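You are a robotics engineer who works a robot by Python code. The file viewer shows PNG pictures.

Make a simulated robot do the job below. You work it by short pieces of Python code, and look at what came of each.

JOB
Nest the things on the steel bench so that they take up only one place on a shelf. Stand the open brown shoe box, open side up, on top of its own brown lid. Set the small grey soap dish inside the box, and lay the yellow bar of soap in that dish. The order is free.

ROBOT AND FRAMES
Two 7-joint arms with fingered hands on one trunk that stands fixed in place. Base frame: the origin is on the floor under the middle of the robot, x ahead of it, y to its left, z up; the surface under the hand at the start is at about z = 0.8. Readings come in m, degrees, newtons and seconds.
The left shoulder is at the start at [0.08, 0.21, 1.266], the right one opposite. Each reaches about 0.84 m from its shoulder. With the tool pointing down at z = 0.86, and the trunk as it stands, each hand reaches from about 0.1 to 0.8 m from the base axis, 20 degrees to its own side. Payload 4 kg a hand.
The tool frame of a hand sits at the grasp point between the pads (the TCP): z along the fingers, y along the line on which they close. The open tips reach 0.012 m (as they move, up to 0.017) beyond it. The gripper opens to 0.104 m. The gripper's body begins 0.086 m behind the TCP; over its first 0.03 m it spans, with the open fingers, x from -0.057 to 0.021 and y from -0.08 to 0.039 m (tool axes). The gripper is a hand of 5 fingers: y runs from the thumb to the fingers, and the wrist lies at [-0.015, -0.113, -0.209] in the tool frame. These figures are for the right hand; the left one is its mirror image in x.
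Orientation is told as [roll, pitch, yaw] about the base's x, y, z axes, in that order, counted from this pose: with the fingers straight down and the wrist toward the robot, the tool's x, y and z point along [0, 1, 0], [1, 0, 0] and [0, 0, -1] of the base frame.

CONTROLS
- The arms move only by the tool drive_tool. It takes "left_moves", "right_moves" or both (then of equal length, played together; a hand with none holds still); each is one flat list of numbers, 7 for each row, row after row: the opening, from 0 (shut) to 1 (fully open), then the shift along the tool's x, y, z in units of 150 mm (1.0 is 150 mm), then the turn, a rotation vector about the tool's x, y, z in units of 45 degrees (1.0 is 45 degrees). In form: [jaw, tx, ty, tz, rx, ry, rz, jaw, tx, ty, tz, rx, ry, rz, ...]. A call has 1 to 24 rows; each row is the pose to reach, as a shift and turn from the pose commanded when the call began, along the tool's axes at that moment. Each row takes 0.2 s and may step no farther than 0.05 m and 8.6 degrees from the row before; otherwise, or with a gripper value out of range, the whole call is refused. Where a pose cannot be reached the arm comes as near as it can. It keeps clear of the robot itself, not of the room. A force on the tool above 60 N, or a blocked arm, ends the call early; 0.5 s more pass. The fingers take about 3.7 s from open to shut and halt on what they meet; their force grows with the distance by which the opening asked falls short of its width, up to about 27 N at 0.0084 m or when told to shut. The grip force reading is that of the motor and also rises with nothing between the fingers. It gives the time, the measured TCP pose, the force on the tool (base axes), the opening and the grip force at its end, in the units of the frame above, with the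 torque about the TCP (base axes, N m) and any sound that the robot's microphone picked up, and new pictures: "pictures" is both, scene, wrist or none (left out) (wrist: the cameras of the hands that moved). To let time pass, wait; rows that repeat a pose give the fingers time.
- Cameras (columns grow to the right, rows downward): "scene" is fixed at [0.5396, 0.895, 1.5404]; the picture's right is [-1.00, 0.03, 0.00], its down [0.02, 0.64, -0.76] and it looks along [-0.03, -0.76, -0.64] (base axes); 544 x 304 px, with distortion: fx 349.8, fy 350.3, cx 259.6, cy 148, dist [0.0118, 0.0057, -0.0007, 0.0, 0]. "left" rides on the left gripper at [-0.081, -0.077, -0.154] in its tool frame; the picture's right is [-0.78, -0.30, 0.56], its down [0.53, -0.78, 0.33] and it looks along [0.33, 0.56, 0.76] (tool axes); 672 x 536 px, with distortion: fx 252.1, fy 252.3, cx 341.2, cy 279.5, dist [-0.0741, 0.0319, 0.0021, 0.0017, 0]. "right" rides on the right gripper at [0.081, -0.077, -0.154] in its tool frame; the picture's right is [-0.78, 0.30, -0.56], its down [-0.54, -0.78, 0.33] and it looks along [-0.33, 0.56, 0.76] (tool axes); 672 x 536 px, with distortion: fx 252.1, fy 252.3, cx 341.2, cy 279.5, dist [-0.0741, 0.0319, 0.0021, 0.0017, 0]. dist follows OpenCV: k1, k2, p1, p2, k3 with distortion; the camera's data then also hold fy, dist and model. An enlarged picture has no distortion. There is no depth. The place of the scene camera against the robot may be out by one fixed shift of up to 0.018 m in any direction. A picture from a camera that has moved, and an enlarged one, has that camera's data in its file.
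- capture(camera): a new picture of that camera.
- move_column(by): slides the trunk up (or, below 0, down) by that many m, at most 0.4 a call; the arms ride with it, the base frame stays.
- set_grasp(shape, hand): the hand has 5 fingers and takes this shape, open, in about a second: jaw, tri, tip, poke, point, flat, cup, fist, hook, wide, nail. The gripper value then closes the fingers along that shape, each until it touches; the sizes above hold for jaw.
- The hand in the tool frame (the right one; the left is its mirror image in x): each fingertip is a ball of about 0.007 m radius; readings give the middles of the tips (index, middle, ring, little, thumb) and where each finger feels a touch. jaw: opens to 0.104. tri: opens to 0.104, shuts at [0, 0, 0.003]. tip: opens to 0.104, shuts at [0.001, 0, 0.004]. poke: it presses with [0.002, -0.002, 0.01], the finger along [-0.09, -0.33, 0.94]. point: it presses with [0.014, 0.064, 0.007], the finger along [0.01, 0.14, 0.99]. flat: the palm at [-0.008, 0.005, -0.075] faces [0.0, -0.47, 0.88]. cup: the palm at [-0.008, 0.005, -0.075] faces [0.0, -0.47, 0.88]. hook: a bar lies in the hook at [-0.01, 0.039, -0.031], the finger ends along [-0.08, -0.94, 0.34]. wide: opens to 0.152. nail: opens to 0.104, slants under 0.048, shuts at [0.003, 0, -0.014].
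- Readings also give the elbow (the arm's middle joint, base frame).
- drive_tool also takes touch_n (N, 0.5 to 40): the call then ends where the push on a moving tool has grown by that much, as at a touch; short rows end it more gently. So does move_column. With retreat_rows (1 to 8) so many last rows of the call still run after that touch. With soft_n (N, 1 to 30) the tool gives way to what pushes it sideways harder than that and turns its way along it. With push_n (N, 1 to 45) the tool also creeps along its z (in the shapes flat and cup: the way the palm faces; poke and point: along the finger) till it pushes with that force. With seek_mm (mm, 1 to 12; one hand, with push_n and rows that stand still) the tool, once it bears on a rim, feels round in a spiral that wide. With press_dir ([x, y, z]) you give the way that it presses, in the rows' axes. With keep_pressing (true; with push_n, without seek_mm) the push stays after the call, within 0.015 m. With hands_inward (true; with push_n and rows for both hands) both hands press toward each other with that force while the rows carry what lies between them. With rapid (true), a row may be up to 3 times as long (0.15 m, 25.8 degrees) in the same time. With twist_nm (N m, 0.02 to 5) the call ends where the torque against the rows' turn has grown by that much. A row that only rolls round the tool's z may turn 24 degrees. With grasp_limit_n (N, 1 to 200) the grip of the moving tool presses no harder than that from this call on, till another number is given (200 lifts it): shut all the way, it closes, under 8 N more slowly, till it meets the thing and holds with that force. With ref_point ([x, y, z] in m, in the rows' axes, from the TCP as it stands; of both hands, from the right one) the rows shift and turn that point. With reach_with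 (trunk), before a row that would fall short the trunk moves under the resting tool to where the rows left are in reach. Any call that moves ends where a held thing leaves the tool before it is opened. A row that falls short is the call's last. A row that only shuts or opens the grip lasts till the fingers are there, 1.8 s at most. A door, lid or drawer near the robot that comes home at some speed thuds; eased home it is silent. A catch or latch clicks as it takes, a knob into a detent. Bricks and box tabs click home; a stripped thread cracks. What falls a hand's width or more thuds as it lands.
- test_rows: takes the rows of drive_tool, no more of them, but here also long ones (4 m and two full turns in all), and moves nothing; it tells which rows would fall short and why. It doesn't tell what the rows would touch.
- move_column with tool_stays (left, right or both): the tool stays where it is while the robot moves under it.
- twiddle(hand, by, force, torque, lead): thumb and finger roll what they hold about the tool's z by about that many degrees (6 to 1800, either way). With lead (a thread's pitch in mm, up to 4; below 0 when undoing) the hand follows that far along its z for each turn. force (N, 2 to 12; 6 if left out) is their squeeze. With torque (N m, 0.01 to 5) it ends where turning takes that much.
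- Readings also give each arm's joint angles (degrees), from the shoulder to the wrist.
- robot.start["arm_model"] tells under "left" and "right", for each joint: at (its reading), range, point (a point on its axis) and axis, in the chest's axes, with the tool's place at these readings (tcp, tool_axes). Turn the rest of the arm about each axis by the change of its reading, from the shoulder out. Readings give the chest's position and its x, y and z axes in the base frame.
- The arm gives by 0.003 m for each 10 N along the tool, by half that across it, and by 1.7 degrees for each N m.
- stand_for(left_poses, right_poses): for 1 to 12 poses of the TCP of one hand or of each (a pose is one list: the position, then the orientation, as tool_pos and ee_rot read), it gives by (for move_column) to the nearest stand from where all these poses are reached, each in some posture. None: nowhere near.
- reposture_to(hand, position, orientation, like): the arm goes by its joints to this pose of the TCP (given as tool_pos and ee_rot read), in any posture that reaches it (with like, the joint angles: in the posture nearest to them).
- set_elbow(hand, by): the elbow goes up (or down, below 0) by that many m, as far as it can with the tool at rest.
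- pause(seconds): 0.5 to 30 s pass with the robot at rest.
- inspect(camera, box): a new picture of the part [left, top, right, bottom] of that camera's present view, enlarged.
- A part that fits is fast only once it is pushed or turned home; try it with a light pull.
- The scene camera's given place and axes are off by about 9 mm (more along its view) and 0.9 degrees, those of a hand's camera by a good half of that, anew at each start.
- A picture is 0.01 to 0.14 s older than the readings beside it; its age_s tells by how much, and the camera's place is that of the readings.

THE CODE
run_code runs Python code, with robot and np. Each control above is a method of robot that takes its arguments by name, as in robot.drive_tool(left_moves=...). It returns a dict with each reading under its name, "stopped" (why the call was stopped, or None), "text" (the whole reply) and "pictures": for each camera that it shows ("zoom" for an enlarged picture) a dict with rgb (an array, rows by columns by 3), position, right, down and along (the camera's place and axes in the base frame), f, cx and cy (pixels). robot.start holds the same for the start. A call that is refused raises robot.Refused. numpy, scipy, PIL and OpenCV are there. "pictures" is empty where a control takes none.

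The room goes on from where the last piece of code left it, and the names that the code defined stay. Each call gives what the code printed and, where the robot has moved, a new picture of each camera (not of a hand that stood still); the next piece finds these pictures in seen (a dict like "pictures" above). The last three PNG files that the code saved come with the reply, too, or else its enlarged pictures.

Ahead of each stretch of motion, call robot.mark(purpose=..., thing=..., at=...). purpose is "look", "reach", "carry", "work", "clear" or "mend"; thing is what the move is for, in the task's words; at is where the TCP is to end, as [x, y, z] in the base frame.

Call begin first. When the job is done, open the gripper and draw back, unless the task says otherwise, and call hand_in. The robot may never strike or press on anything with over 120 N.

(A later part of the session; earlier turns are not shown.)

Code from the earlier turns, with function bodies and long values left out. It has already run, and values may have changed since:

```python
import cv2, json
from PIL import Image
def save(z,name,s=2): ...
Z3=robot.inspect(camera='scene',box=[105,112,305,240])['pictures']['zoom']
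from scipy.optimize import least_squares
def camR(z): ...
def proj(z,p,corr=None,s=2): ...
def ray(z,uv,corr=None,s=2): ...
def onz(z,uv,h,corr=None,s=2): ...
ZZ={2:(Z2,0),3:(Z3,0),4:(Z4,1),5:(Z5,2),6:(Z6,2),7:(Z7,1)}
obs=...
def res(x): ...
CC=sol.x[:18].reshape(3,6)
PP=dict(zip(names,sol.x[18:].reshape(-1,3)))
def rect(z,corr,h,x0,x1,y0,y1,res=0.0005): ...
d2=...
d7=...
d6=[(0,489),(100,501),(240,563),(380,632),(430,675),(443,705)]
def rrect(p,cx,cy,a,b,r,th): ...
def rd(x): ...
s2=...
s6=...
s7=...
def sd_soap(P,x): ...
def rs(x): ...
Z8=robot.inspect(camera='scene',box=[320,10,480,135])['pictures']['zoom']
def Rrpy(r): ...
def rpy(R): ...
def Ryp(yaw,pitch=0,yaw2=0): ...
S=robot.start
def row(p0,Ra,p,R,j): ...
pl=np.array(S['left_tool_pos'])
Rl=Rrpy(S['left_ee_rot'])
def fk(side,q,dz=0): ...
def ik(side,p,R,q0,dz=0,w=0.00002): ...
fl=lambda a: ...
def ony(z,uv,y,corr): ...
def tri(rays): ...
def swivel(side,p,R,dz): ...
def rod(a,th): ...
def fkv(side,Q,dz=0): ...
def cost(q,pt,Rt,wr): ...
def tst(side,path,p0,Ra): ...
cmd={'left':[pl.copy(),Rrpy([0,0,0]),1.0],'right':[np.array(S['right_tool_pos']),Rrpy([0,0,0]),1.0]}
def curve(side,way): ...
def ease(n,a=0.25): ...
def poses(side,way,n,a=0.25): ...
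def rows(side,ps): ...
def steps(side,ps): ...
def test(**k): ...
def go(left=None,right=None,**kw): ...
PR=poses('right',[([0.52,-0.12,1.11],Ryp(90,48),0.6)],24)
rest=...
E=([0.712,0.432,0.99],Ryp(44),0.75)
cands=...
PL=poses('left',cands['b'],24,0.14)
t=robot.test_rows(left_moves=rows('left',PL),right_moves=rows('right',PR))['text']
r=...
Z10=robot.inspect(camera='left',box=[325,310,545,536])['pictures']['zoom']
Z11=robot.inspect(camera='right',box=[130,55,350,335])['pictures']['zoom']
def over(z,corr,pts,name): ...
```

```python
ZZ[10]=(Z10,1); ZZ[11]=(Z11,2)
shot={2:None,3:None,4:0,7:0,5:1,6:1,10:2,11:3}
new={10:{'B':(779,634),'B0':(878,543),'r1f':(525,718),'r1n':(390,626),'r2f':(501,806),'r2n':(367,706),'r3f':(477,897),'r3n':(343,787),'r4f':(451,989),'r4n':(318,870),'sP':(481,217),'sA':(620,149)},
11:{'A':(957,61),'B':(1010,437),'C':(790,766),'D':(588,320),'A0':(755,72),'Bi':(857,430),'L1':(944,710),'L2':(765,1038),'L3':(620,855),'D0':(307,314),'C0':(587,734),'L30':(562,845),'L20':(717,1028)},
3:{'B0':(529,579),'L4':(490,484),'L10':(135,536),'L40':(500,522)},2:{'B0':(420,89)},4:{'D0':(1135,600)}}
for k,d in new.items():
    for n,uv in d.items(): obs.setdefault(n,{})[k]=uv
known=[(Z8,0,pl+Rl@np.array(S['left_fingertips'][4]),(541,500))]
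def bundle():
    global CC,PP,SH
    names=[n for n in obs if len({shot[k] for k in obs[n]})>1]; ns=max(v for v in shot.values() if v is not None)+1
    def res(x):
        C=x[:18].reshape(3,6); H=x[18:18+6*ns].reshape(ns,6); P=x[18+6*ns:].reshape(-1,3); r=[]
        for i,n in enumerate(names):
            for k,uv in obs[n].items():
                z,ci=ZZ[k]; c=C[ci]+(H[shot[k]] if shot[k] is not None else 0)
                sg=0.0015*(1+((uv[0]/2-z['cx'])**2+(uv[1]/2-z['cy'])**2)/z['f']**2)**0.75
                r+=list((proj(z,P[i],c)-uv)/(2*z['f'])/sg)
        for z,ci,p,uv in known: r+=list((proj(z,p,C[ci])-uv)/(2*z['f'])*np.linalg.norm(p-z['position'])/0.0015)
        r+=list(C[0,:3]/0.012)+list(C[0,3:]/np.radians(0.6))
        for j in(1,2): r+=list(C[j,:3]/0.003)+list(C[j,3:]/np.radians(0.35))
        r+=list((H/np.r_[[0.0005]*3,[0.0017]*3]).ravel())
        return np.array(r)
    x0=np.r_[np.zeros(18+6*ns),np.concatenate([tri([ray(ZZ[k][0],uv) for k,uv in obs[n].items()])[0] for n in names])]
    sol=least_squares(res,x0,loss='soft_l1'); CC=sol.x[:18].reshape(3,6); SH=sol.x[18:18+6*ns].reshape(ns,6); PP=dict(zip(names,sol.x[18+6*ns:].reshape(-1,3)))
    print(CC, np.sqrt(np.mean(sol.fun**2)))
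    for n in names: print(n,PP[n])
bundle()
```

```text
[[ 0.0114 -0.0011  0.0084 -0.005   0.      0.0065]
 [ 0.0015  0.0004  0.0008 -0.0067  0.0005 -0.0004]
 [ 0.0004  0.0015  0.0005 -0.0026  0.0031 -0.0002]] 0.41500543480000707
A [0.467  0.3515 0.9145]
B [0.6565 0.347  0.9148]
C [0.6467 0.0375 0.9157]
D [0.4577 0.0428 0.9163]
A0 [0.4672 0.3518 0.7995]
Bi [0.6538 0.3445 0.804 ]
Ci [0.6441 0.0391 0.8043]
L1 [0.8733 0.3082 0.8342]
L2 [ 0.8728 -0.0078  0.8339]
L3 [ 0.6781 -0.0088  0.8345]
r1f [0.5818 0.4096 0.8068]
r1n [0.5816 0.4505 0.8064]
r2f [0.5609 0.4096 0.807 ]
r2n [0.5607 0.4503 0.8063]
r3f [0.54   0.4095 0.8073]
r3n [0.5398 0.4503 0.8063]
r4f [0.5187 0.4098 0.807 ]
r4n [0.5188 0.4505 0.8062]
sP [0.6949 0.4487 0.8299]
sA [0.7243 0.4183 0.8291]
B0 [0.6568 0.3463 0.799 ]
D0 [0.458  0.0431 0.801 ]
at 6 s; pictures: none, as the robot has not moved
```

```python
def cr(k): return CC[ZZ[k][1]]+(SH[shot[k]] if shot[k] is not None else 0)
d10=[(362,510),(325,525),(300,562),(255,710),(207,865),(204,920),(230,995),(290,1065),(400,521),(480,567),(550,612),(595,675),(609,745),(570,905),(532,1060)]
s10=[(419,205),(430,163),(470,132),(540,93),(620,56),(670,72),(720,125),(737,185),(720,232),(630,281),(520,328),(470,312),(432,262)]
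def rd(x):
    p=np.array([onz(ZZ[k][0],u,x[6],cr(k)) for k,L in((2,d2),(7,d7),(6,d6),(10,d10)) for u in L])[:,:2]
    return rrect(p,*x[:6])
s=least_squares(rd,[0.553,0.432,0.065,0.045,0.02,0,0.825]); DISH=s.x; print(s.x,np.abs(s.fun).max())
def rs(x):
    out=[]
    for k,L in((2,s2),(6,s6),(7,s7),(10,s10)):
        for u in L:
            a=onz(ZZ[k][0],u,0.795,cr(k)); b=onz(ZZ[k][0],u,0.84,cr(k))
            out.append(sd_soap(a+np.linspace(0,1,300)[:,None]*(b-a),x).min())
    return np.array(out)
s=least_squares(rs,[0.7127,0.436,0.045,0.03,0.02,-0.78,0.03,0.01]); SOAP=s.x; print(s.x,np.degrees(s.x[5]),np.abs(s.fun).max())
print('L4',onz(Z3,(490,484),0.8342,CC[0]),'L1_0',onz(Z3,(135,536),0.80,CC[0]),'L4_0',onz(Z3,(500,522),0.80,CC[0]))
print([onz(Z11,obs[n][11],0.8,cr(11)) for n in('L30','L20','C0')])
test(left=[(p,R,0.75) for p,R in rest])
```

```text
[ 0.5504  0.4301  0.0618  0.0441  0.0245 -0.0006  0.8226] 0.0016848249150394658
[ 0.7093  0.4332  0.044   0.0267  0.022  -0.7977  0.0291  0.0119] -45.70695828507397 0.0015375084713060566
L4 [0.6769 0.3104 0.8342] L1_0 [0.8722 0.3099 0.8   ] L4_0 [0.676  0.3088 0.8   ]
[array([ 0.6784, -0.0093,  0.8   ]), array([ 0.8695, -0.0099,  0.8   ]), array([0.6486, 0.038 , 0.8   ])]
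{'left': (np.float64(0.219), np.float64(46.0))}
every row is in reach
left fingertips at the last pose, as now bent (base frame): [[0.797, 0.353, 1.051], [0.784, 0.353, 1.04], [0.769, 0.354, 1.034], [0.748, 0.354, 1.036], [0.792, 0.26, 1.048]]
at 6 s; pictures: scene
```

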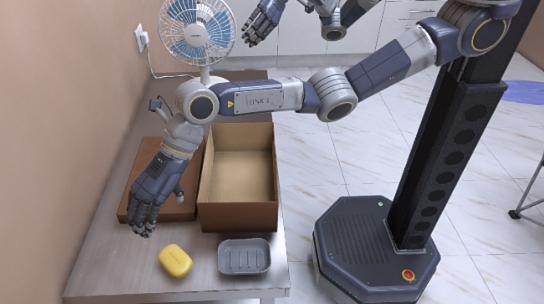

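```python
Rs=Ryp(44.3); ps_=np.array([0.7093,0.4332,0.8205])-Rs[:,0]*0.004
robot.mark(purpose='reach',thing='yellow bar of soap',at=fl(ps_))
r=robot.move_column(by=-0.115); print(r['text'],ps_)
for s_ in('left','right'): cmd[s_][0]=cmd[s_][0]+[0,0,-0.115]
Z12=robot.inspect(camera='left',box=[280,230,500,430])['pictures']['zoom']
def tips(r,side): return {f't{i}':np.array(r[side+'_tool_pos'])+Rrpy(r[side+'_ee_rot'])@np.array(t) for i,t in enumerate(r[side+'_fingertips'])}
over(Z12,CC[1],{**PP,**tips(r,'left')},'a.png')
Z13=robot.inspect(camera='scene',box=[120,190,280,290])['pictures']['zoom']; over(Z13,CC[0],{**PP,**tips(r,'left')},'b.png')
```

```text
t: 8.2
left_tool_pos: [0.7106, 0.4303, 0.8764]
left_ee_rot: [0.1, 0.0, 44.1]
left_contact_force: [-0.4, 0.3, -0.7]
left_torque: [-0.03, 0.03, -0.01]
left_opening: 0.0784
left_grasp_force: 0.2
left_shape: jaw
left_fingertips: [[-0.0066, 0.0459, 0.0037], [0.0111, 0.0464, 0.0039], [0.0271, 0.0472, 0.0001], [0.0424, 0.0469, -0.0151], [0.0001, -0.0468, 0.0033]]
left_joint angles: [8.7, 67.4, 24.2, 34.8, -36.7, -65.1, 23.6]
left_elbow: [0.3495, 0.2453, 1.018]
right_tool_pos: [0.5184, -0.1201, 0.9957]
right_ee_rot: [-47.9, -0.2, 89.9]
right_contact_force: [0.0, -1.0, 0.1]
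right_torque: [0.03, -0.02, 0.02]
right_opening: 0.0625
right_grasp_force: 0.0
right_shape: jaw
right_fingertips: [[0.0061, 0.0383, 0.0035], [-0.011, 0.0385, 0.0041], [-0.0271, 0.0381, 0.0001], [-0.0423, 0.0399, -0.0134], [0.0, -0.039, 0.0039]]
right_joint angles: [46.0, 45.3, -51.5, 114.4, 59.2, -76.6, -68.8]
right_elbow: [0.2092, -0.3678, 0.9318]
trunk travel left (down, up): [-0.526, 0.314]
chest position: [0.0034, -0.0006, 1.1516]
chest axes: [[1.0, 0.0, -0.0029], [0.0, 1.0, -0.0001], [0.0029, 0.0001, 1.0]] [0.7121 0.4303 0.8205]
sP [442. 601.]; sA [645. 488.]; t0 [364. 229.]; t1 [282. 284.]; t2 [196. 323.]; t3 [ 66. 346.]; t4 [527. 827.]; 
A [1026.   71.]; B [523.  78.]; A0 [1017.  257.]; Bi [563. 251.]; L1 [ 27. 152.]; r1f [734. 379.]; r1n [732. 476.]; r2f [788. 377.]; r2n [788. 473.]; r3f [842. 375.]; r3n [844. 471.]; r4f [897. 374.]; r4n [900. 470.]; sP [418. 448.]; sA [351. 379.]; B0 [556. 263.]; t0 [243. 409.]; t1 [270. 441.]; t2 [292. 466.]; t3 [311. 469.]; t4 [468. 259.];
at 8 s; pictures: scene, right, left, a.png, b.png
```

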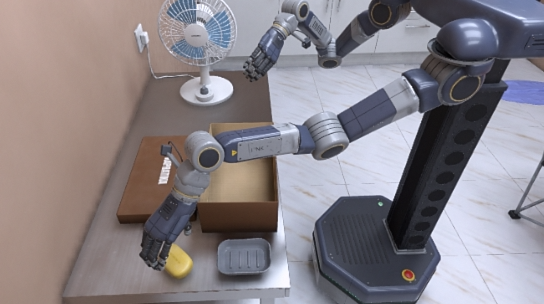

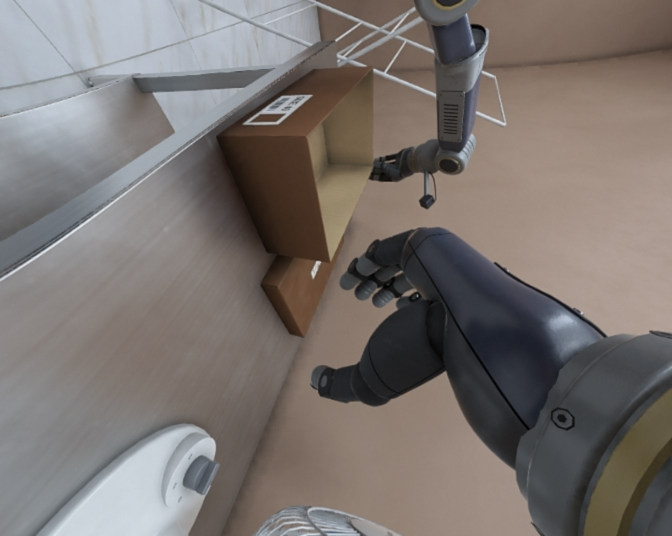

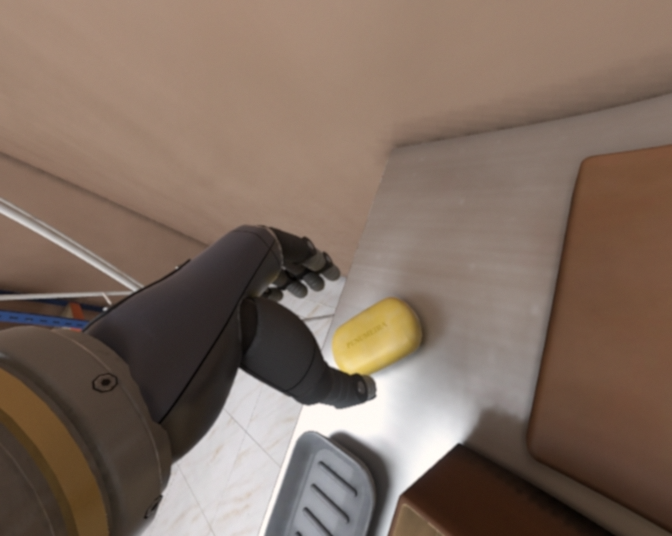

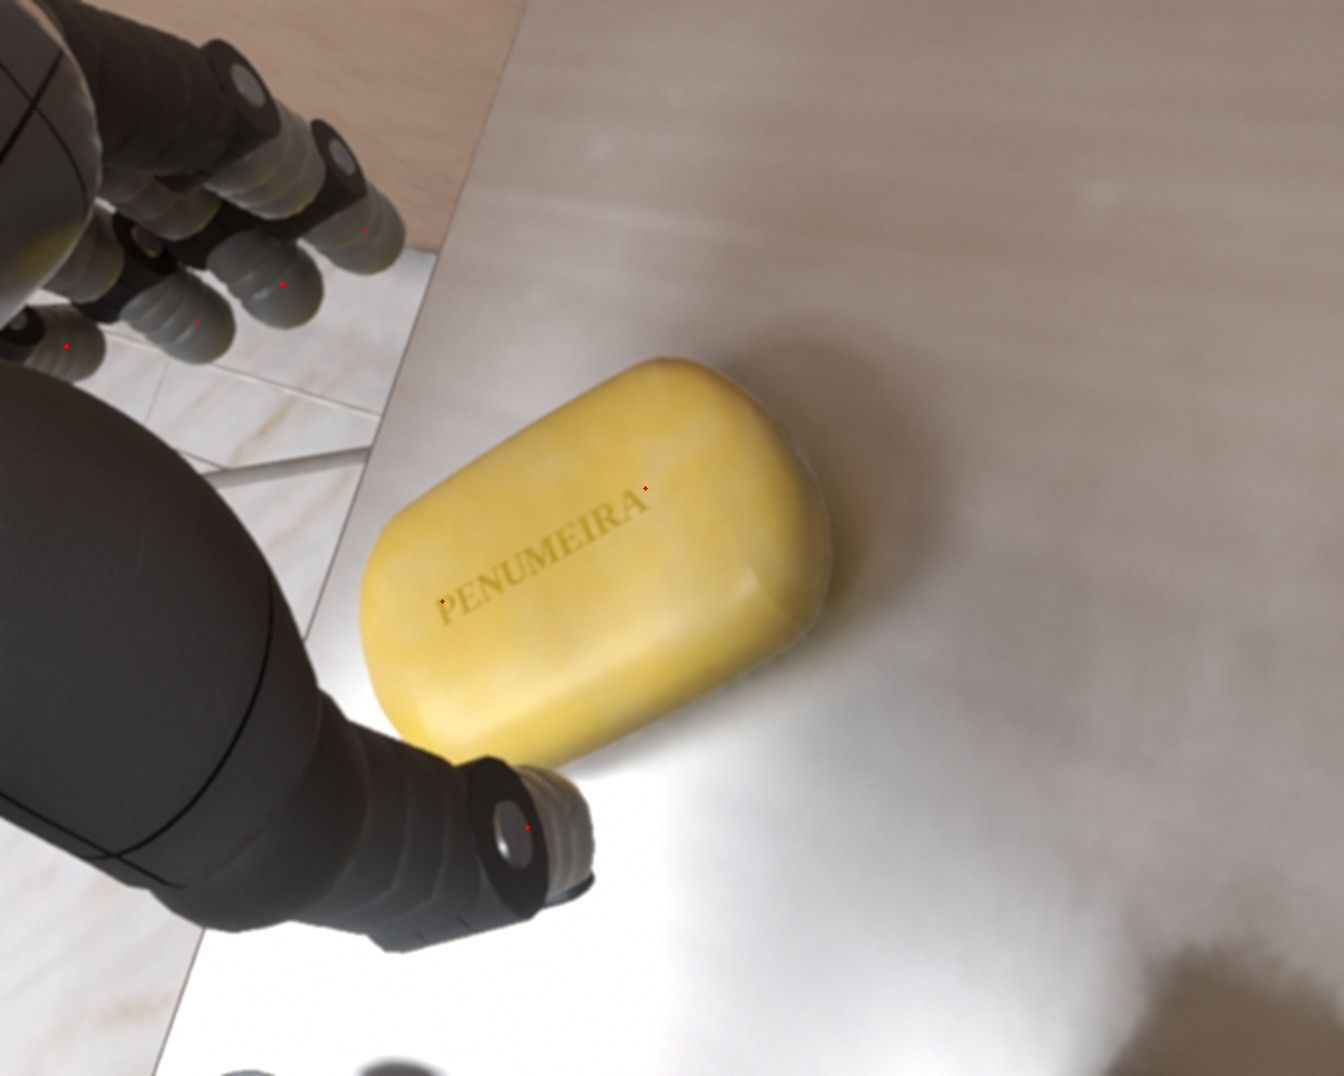

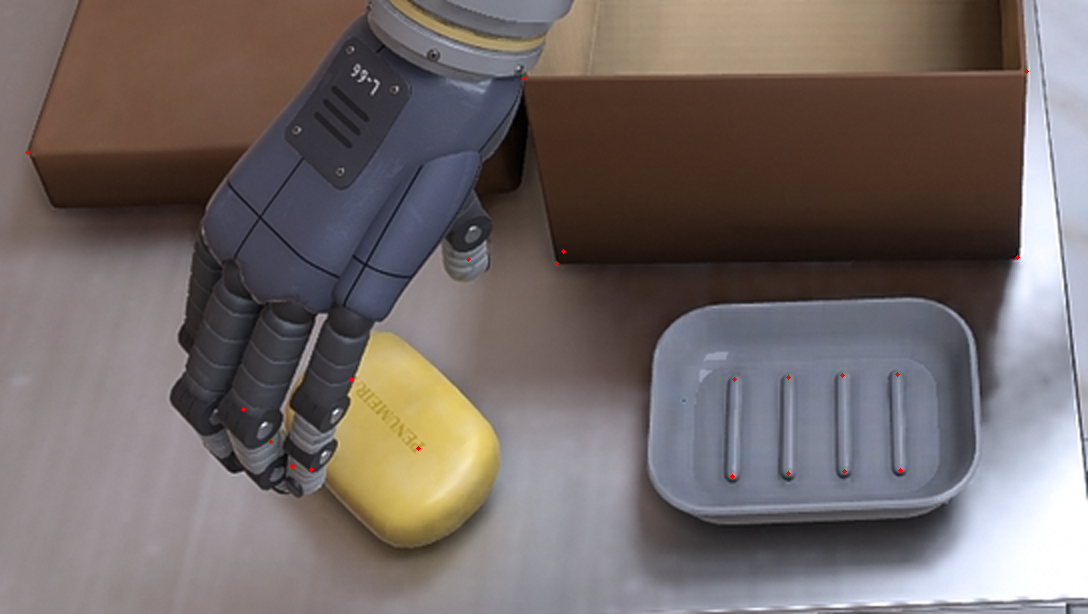

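```python
cmd['left'][0]=np.array([0.7108,0.4303,0.8758])
ps_=np.array([0.7082,0.4329,0.8195])-Rs[:,0]*0.005
r=go(left=poses('left',[(ps_,Rs,0.70)],6,0.4))
if not r['stopped'] and np.linalg.norm(r['left_contact_force'])<4:
    r=go(left=[(ps_,Rs,0.42)],grasp_limit_n=10)
    Z12=robot.inspect(camera='left',box=[250,230,470,430])['pictures']['zoom']; over(Z12,CC[1],{**PP,**tips(r,'left')},'a.png')
    Z13=robot.inspect(camera='scene',box=[120,200,280,300])['pictures']['zoom']; over(Z13,CC[0],{**PP,**tips(r,'left')},'b.png')
```

```text
left aim [0.7117 0.4293 0.8195] [ 0.   0.  44.3]
t: 9.7
left_tool_pos: [0.7113, 0.4302, 0.8182]
left_ee_rot: [0.1, 0.0, 44.1]
left_contact_force: [-0.2, 0.3, -0.2]
left_torque: [0.03, 0.01, 0.02]
left_opening: 0.0733
left_grasp_force: 0.0
left_shape: jaw
left_fingertips: [[-0.0062, 0.0444, 0.0043], [0.0109, 0.0447, 0.0039], [0.0276, 0.0448, -0.0005], [0.0433, 0.0455, -0.0128], [0.0, -0.0439, 0.0029]]
left_joint angles: [10.0, 64.6, 23.3, 28.5, -37.4, -57.3, 27.9]
left_elbow: [0.34, 0.2496, 1.0066]
right_tool_pos: [0.5192, -0.1211, 0.9967]
right_ee_rot: [-47.8, -0.1, 90.0]
right_contact_force: [0.3, 0.5, -1.2]
right_torque: [0.01, 0.04, 0.0]
right_opening: 0.0625
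right_grasp_force: 0.2
right_shape: jaw
right_fingertips: [[0.0061, 0.0383, 0.0035], [-0.011, 0.0385, 0.0041], [-0.0271, 0.0381, 0.0001], [-0.0423, 0.0399, -0.0134], [0.0, -0.039, 0.0039]]
right_joint angles: [46.0, 45.3, -51.5, 114.3, 59.1, -76.6, -68.8]
right_elbow: [0.2092, -0.3678, 0.9318]
left joints allow a turn about the tool's z of: [60.0, -20.0]
trunk travel left (down, up): [-0.526, 0.314]
chest position: [0.0036, -0.0005, 1.1516]
chest axes: [[1.0, 0.0, -0.0031], [0.0, 1.0, -0.0002], [0.0031, 0.0002, 1.0]]
left aim [0.7117 0.4293 0.8195] [ 0.   0.  44.3]
t: 11.0
left_tool_pos: [0.7113, 0.4301, 0.8181]
left_ee_rot: [0.1, 0.0, 44.1]
left_contact_force: [0.1, -0.5, -0.3]
left_mean force: [0.13, 0.15, 0.14]
left_torque: [0.04, -0.03, 0.02]
left_opening: 0.0497
left_grasp_force: 9.8
left_shape: jaw
left_fingertips: [[-0.0065, 0.0327, 0.0044], [0.0103, 0.0328, 0.0037], [0.0275, 0.0326, 0.0], [0.0437, 0.0305, -0.0121], [-0.0012, -0.0325, 0.003]]
left_touch: [[-0.0055, 0.0277, 0.0041], [0.0115, 0.0285, 0.0038], [0.0273, 0.0268, 0.0006], -, [-0.0007, -0.0277, 0.0035]]
left_joint angles: [9.9, 64.5, 23.3, 28.5, -37.4, -57.3, 27.9]
left_elbow: [0.34, 0.2496, 1.0066]
right_tool_pos: [0.5192, -0.1211, 0.9967]
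right_ee_rot: [-47.8, -0.1, 90.0]
right_contact_force: [-1.1, -0.1, 0.6]
right_mean force: [0.25, 0.12, 0.18]
right_torque: [-0.01, -0.02, -0.02]
right_opening: 0.0625
right_grasp_force: 0.0
right_shape: jaw
right_fingertips: [[0.0061, 0.0383, 0.0035], [-0.011, 0.0385, 0.0041], [-0.0271, 0.0381, 0.0001], [-0.0423, 0.0399, -0.0134], [0.0, -0.039, 0.0039]]
right_joint angles: [46.0, 45.3, -51.5, 114.3, 59.1, -76.6, -68.8]
right_elbow: [0.2092, -0.3678, 0.9318]
left joints allow a turn about the tool's z of: [60.0, -20.0]
trunk travel left (down, up): [-0.526, 0.314]
chest position: [0.0036, -0.0005, 1.1516]
chest axes: [[1.0, 0.0, -0.0031], [0.0, 1.0, -0.0002], [0.0031, 0.0002, 1.0]]
sP [376. 570.]; sA [614. 425.]; t0 [547. 312.]; t1 [464. 365.]; t2 [371. 413.]; t3 [248. 456.]; t4 [653. 733.]; 
A [1027.   10.]; B [523.  16.]; A0 [1018.  196.]; Bi [563. 190.]; L1 [27. 91.]; r1f [734. 318.]; r1n [732. 414.]; r2f [788. 316.]; r2n [788. 412.]; r3f [842. 313.]; r3n [844. 410.]; r4f [897. 312.]; r4n [901. 408.]; sP [418. 387.]; sA [351. 318.]; B0 [557. 201.]; t0 [304. 414.]; t1 [330. 442.]; t2 [356. 466.]; t3 [382. 473.]; t4 [455. 309.];
at 11 s; pictures: scene, left, a.png, b.png
```

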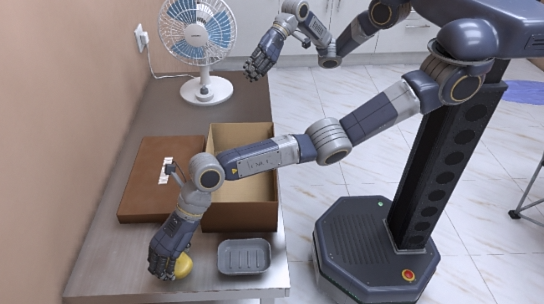

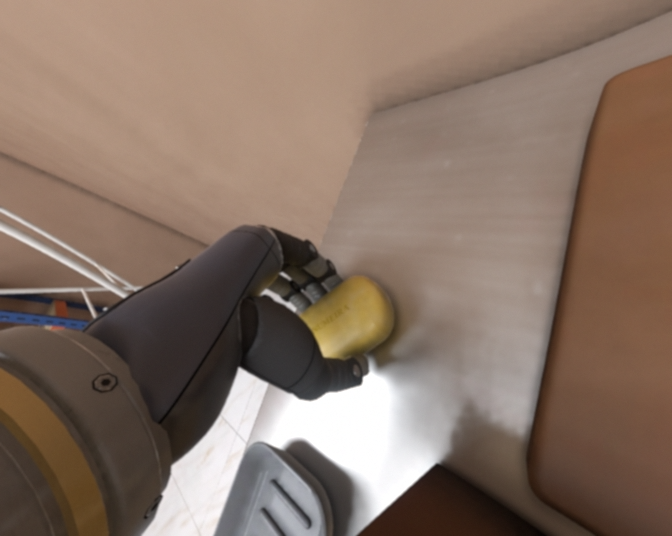

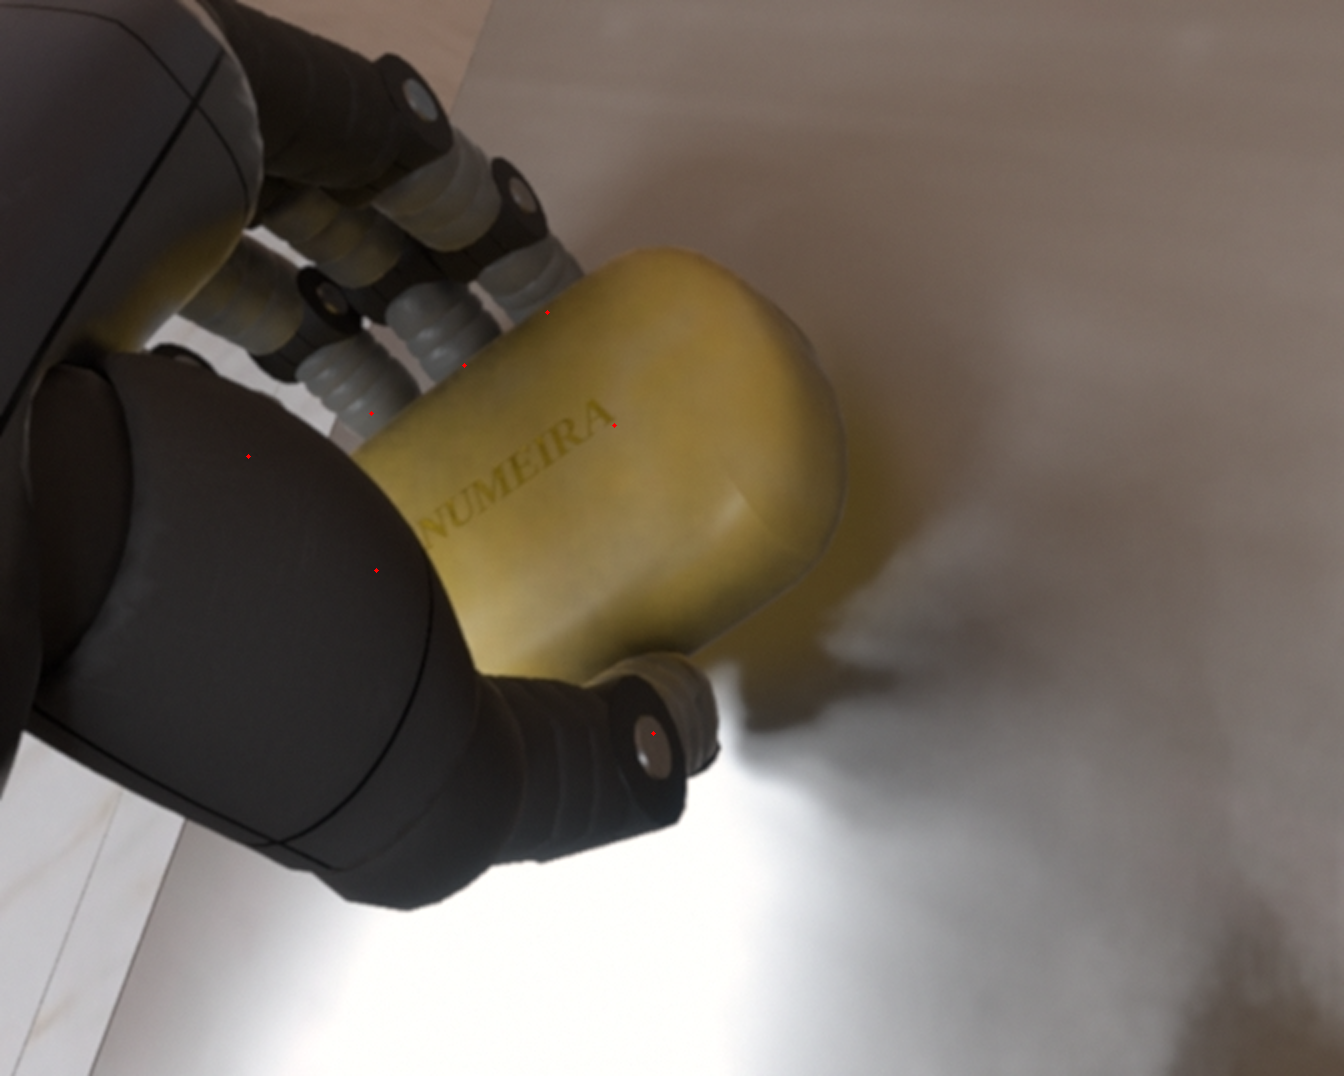

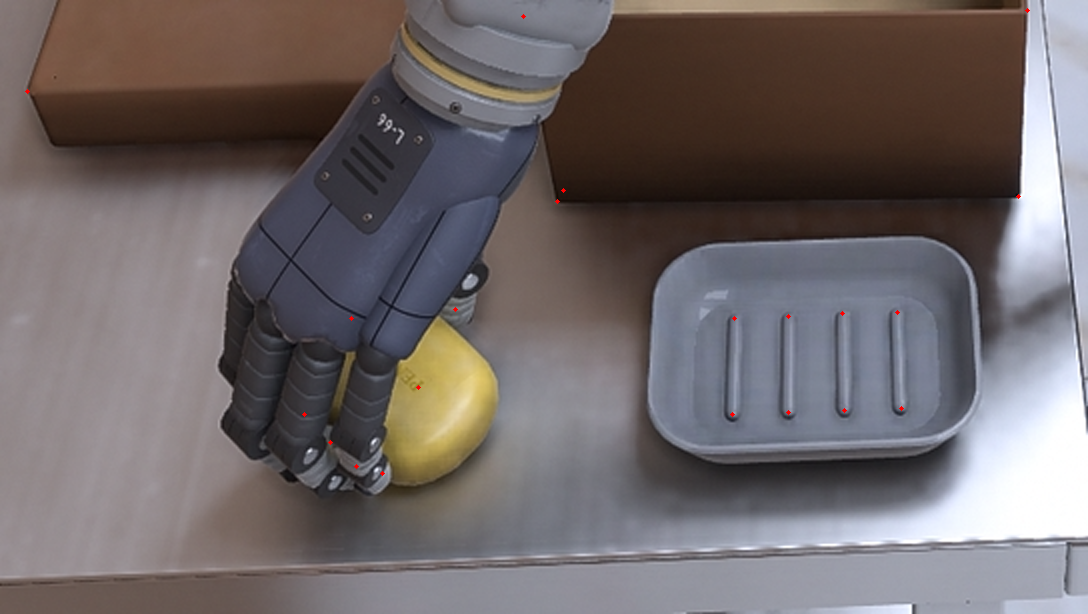

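```python
def brief(r,sides=('left',)):
    print('stopped',r['stopped'],'t',r['t'])
    for l in r['text'].split('\n'):
        if any(l.startswith(s) for s in sides) or not l.startswith(('left','right','t:','chest','trunk')): print(l)
def go(left=None,right=None,**kw):
    k={s:p for s,p in(('left',left),('right',right)) if p}
    r=robot.drive_tool(**{s+'_moves':rows(s,p) for s,p in k.items()},**kw)
    for s,p in k.items():
        cmd[s]=[np.array(p[-1][0],float),p[-1][1],p[-1][2]]
        if r['stopped']: cmd[s][0]=np.array(r[s+'_tool_pos']); cmd[s][1]=Rrpy(r[s+'_ee_rot'])
        print(s,'aim',np.array(p[-1][0]),rpy(p[-1][1]))
    brief(r,list(k)); return r
def ok(**k):
    t=robot.test_rows(**{s+'_moves':rows(s,p) for s,p in k.items()})['text']; print({s:steps(s,p) for s,p in k.items()},t.split('\n')[0]); return t.startswith('every row')
cmd['left'][0]=np.array([0.7114,0.4299,0.8185])
robot.mark(purpose='carry',thing='yellow bar of soap',at=[0.5545,0.43,0.827])
PL=poses('left',[([0.705,0.431,0.852],Ryp(46),0.42),([0.63,0.432,0.864],Ryp(70),0.42),([0.5545,0.430,0.852],Ryp(90),0.42)],14)
if ok(left=PL):
    r=go(left=PL)
    Z12=robot.inspect(camera='left',box=[250,230,470,430])['pictures']['zoom']
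    th=np.linspace(0,2*np.pi,40,endpoint=False)+0.01
    def outline(D,z): return {f'o{i}':np.array([D[0]+np.sign(np.cos(t))*(D[2]-D[4])+D[4]*np.cos(t),D[1]+np.sign(np.sin(t))*(D[3]-D[4])+D[4]*np.sin(t),z]) for i,t in enumerate(th)}
    over(Z12,CC[1],{**PP,**outline(DISH,DISH[6])},'a.png')
    Z13=robot.inspect(camera='scene',box=[170,190,320,290])['pictures']['zoom']; over(Z13,CC[0],{**PP,**tips(r,'left')},'b.png')
```

```text
{'left': (np.float64(0.018), np.float64(5.6))} every row is in reach
left aim [0.5545 0.43   0.852 ] [ 0.  0. 90.]
stopped None t 14.1
left_tool_pos: [0.555, 0.4284, 0.8522]
left_ee_rot: [0.0, 0.3, 89.8]
left_contact_force: [1.5, -0.3, -0.7]
left_torque: [-0.01, -0.01, 0.0]
left_opening: 0.049
left_grasp_force: 9.9
left_shape: jaw
left_fingertips: [[-0.0065, 0.0327, 0.0044], [0.0103, 0.0328, 0.0037], [0.0282, 0.0319, 0.0002], [0.0427, 0.0283, -0.0128], [0.0, -0.0317, 0.0028]]
left_touch: [[-0.0062, 0.028, 0.0045], [0.0113, 0.0269, 0.004], [0.0272, 0.0261, -0.0008], -, [-0.0004, -0.0271, 0.0027]]
left_joint angles: [-0.8, 48.1, 25.2, 67.2, -53.0, -93.5, 58.4]
left_elbow: [0.292, 0.1998, 0.936]
left joints allow a turn about the tool's z of: [180.0, -60.0]
r1f [907. 586.]; r1n [801. 367.]; r2f [793. 646.]; r2n [703. 429.]; r3f [686. 702.]; r3n [609. 486.]; r4f [585. 754.]; r4n [521. 539.]; o0 [925. 239.]; o1 [912. 221.]; o2 [896. 206.]; o3 [878. 195.]; o4 [858. 186.]; o5 [838. 182.]; o6 [816. 181.]; o7 [795. 183.]; o8 [774. 188.]; o9 [753. 197.]; o10 [410. 427.]; o11 [395. 438.]; o12 [382. 452.]; o13 [370. 468.]; o14 [360. 485.]; o15 [352. 504.]; o16 [346. 524.]; o17 [342. 545.]; o18 [341. 565.]; o19 [342. 586.]; o20 [393. 821.]; o21 [400. 844.]; o22 [409. 865.]; o23 [421. 884.]; o24 [436. 900.]; o25 [452. 913.]; o26 [470. 923.]; o27 [489. 928.];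 o28 [509. 930.]; o29 [529. 927.]; o30 [983. 711.]; o31 [1007.  696.]; o32 [1029.  677.]; o33 [1047.  655.]; o34 [1062.  629.]; o35 [1072.  602.]; o36 [1078.  572.]; o37 [1078.  543.]; o38 [1074.  514.]; o39 [1066.  487.]; 
A [750.  71.]; B [246.  78.]; A0 [741. 257.]; Bi [286. 251.]; r1f [458. 379.]; r1n [456. 476.]; r2f [512. 377.]; r2n [512. 473.]; r3f [566. 374.]; r3n [568. 471.]; r4f [621. 374.]; r4n [624. 470.]; sP [141. 448.]; sA [ 74. 379.]; B0 [280. 262.]; t0 [504. 438.]; t1 [551. 435.]; t2 [601. 426.]; t3 [641. 395.]; t4 [523. 283.];
at 14 s; pictures: scene, left, a.png, b.png
```

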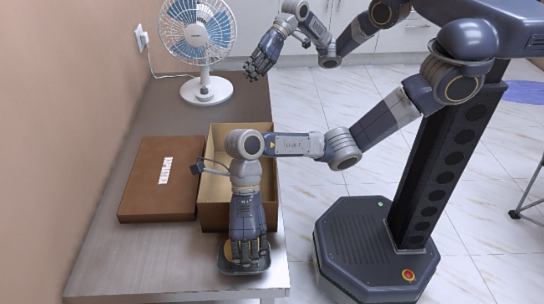

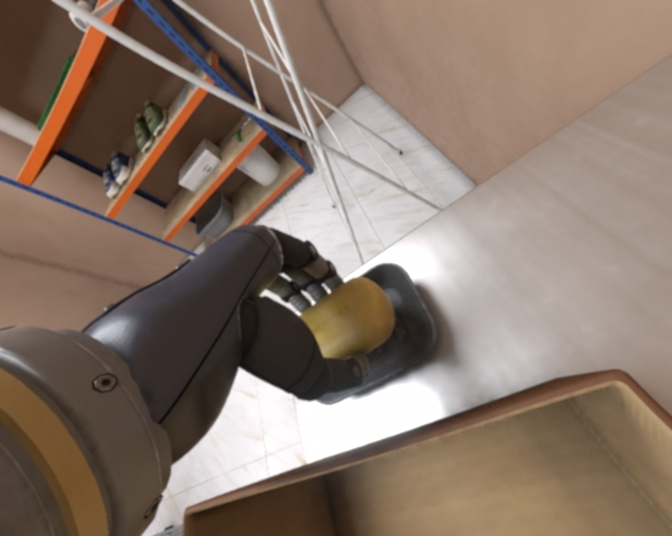

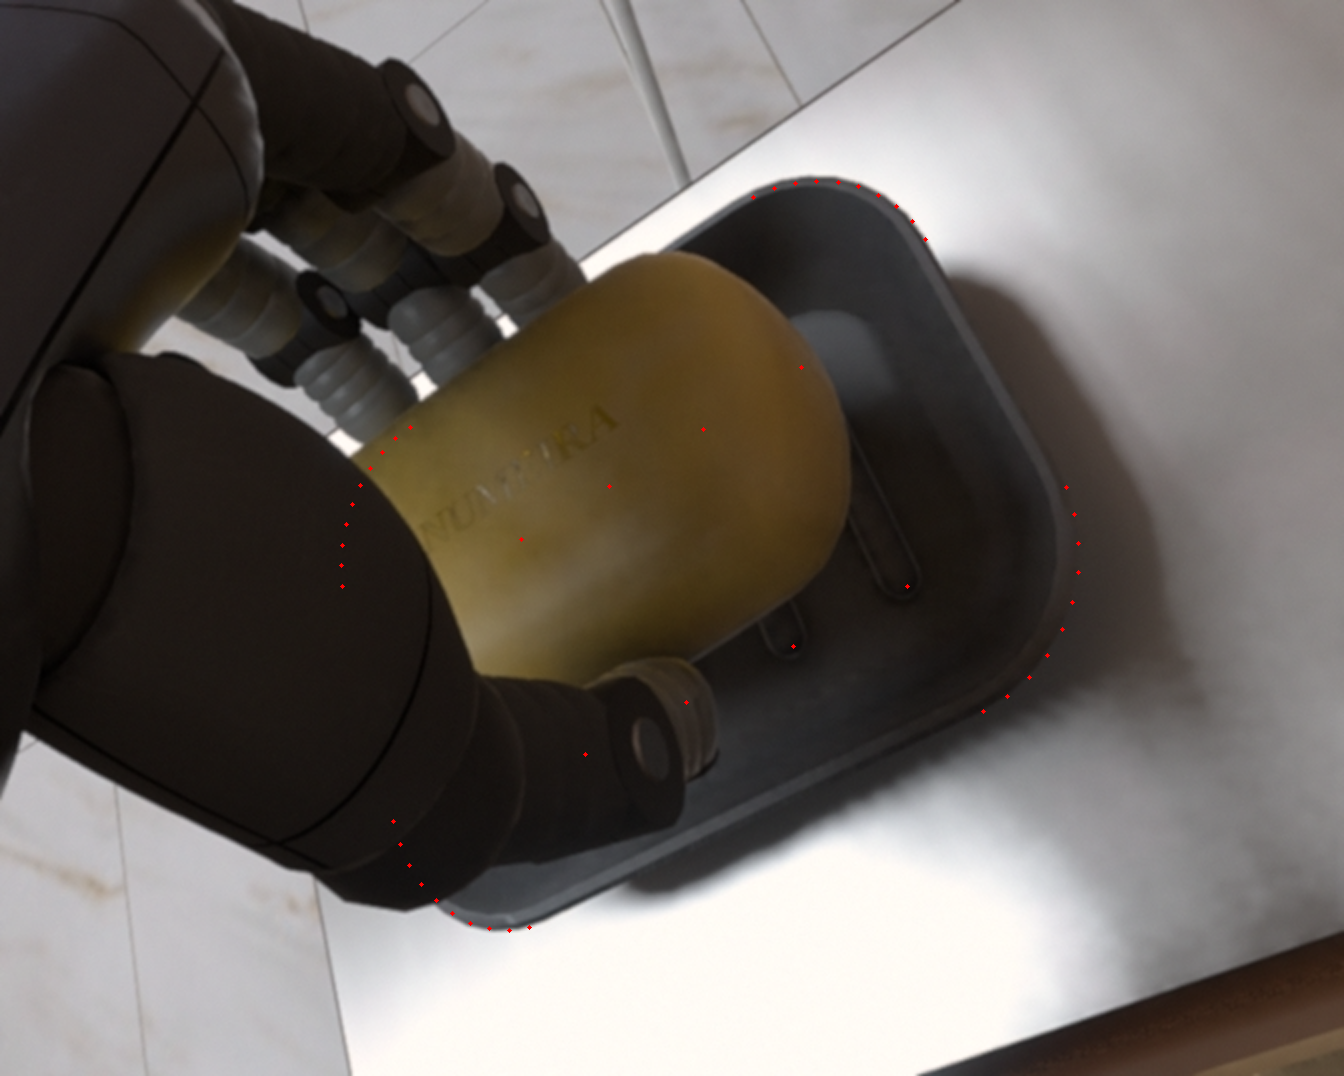

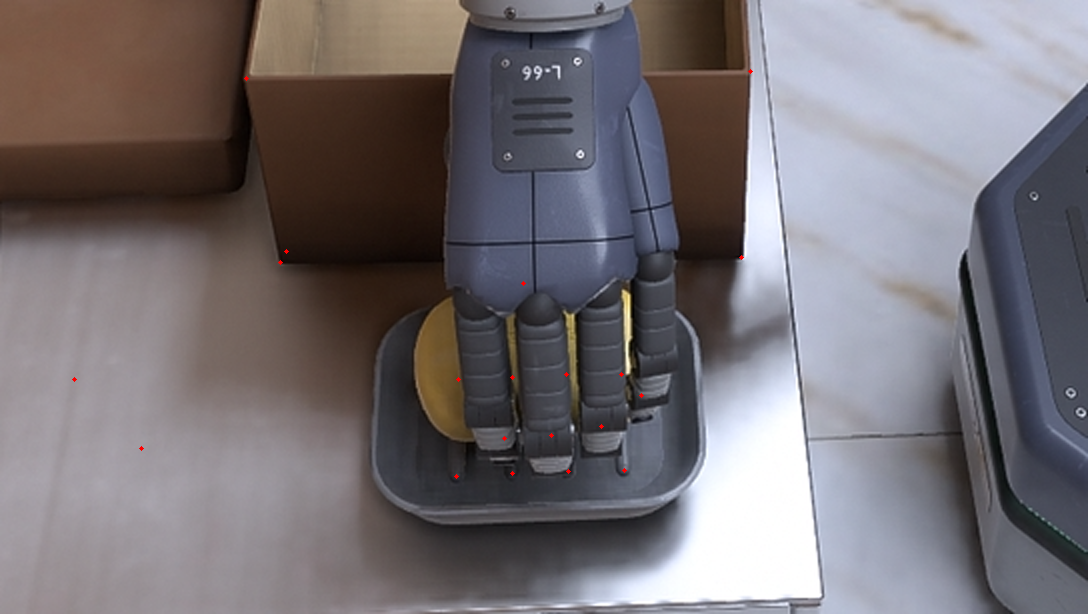

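```python
cmd['left'][0]=np.array([0.5549,0.4288,0.8521])
r=go(left=poses('left',[([0.5548,0.4302,0.8255],Ryp(90),0.42)],5,0.4),touch_n=3)
def over(z,corr,pts,name,pr=False):
    im=cv2.resize(z['rgb'],None,fx=2,fy=2,interpolation=cv2.INTER_CUBIC)
    for n,p in pts.items():
        if (np.array(p)-z['position'])@z['along']<0.02: continue
        u=proj(z,p,corr)
        if 0<u[0]<im.shape[1] and 0<u[1]<im.shape[0]:
            cv2.circle(im,(int(round(u[0])),int(round(u[1]))),2,(255,0,0),-1)
            if pr: print(n,np.round(u),end='; ')
    Image.fromarray(im).save(name)
def look():
    global Z12,Z13
    Z12=robot.inspect(camera='left',box=[250,230,470,430])['pictures']['zoom']; over(Z12,CC[1],outline(DISH,DISH[6]),'a.png')
    Z13=robot.inspect(camera='scene',box=[170,190,320,290])['pictures']['zoom']; over(Z13,CC[0],{**outline(DISH,DISH[6]),**tips(r,'left')},'b.png')
look()
```

```text
left aim [0.5548 0.4302 0.8255] [ 0.  0. 90.]
stopped stopped in row 5 (left hand): the force on the tool changed by as much as was asked; the commanded pose now lies on the row's line, as far along as the tool got t 16.1
left_tool_pos: [0.5554, 0.4302, 0.8295]
left_ee_rot: [0.1, 0.2, 89.9]
left_contact_force: [-0.2, -1.1, 0.2]
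left_torque: [0.0, 0.01, 0.01]
left_opening: 0.0488
left_grasp_force: 9.9
left_shape: jaw
left_fingertips: [[-0.0065, 0.0327, 0.0044], [0.0106, 0.0317, 0.0037], [0.0274, 0.0319, -0.0005], [0.0427, 0.0283, -0.0128], [-0.0001, -0.0333, 0.0036]]
left_touch: [[-0.0063, 0.0282, 0.0045], [0.0104, 0.0303, 0.0044], [0.0258, 0.0261, 0.0], -, [0.0004, -0.0282, 0.0028]]
left_joint angles: [-0.7, 46.1, 25.5, 65.7, -52.3, -90.8, 60.5]
left_elbow: [0.2831, 0.1987, 0.9279]
left joints allow a turn about the tool's z of: [170.0, -60.0]
stopped in row 5 (left hand): the force on the tool changed by as much as was asked; the commanded pose now lies on the row's line, as far along as the tool got
at 16 s; pictures: scene, left, a.png, b.png
```

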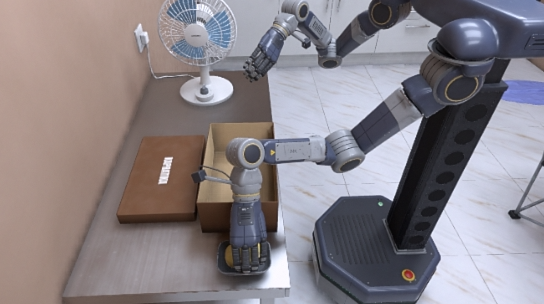

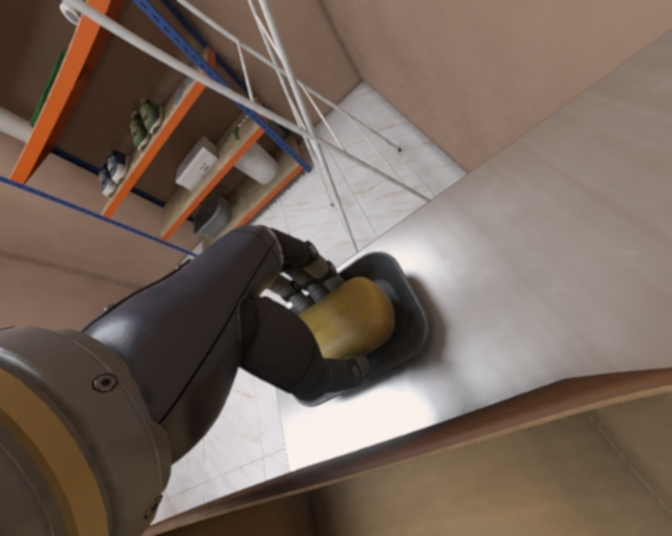

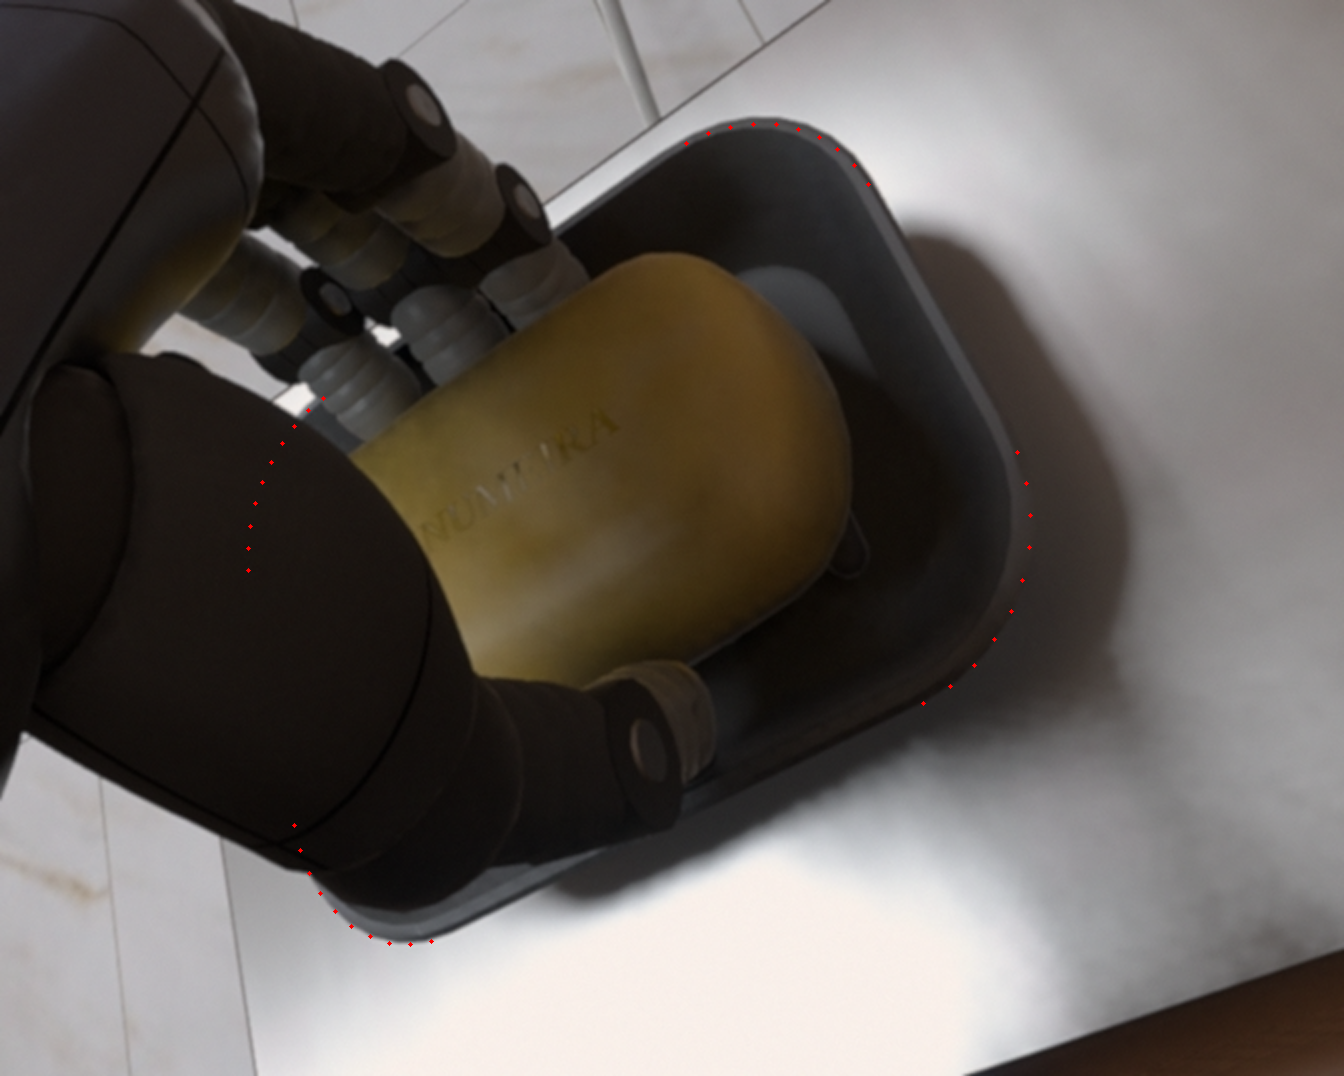

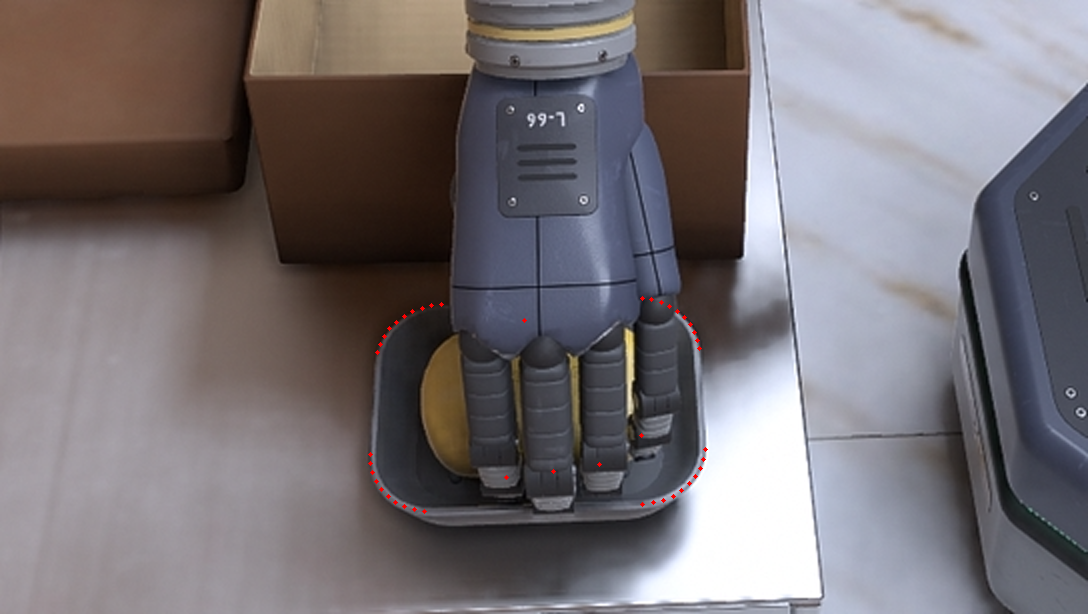

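```python
robot.mark(purpose='clear',thing='yellow bar of soap',at=[0.5554,0.431,0.843])
p=cmd['left'][0].copy(); Rr=Ryp(90)
PL=[(p,cmd['left'][1],0.52),(p+[0,0,0.003],Rr,0.55),(p+[0,0.0004,0.009],Rr,0.58),(p+[0,0.0008,0.0135],Rr,0.64),(p+[0,0.0008,0.0135],Rr,1.0)]
r=go(left=PL); look()
```

```text
left aim [0.5554 0.431  0.843 ] [ 0.  0. 90.]
stopped None t 18.4
left_tool_pos: [0.5544, 0.4318, 0.8423]
left_ee_rot: [0.2, -0.3, 90.3]
left_contact_force: [-0.4, -0.3, -0.1]
left_torque: [-0.03, -0.01, 0.0]
left_opening: 0.0964
left_grasp_force: 0.1
left_shape: jaw
left_fingertips: [[-0.0057, 0.0573, 0.0032], [0.0108, 0.0587, 0.0037], [0.0272, 0.0582, -0.0001], [0.0429, 0.0574, -0.0197], [-0.0002, -0.0601, 0.0019]]
left_joint angles: [-0.6, 47.1, 25.1, 66.4, -53.1, -92.3, 59.9]
left_elbow: [0.2884, 0.1974, 0.9321]
left joints allow a turn about the tool's z of: [180.0, -60.0]
at 19 s; pictures: scene, left, a.png, b.png
```

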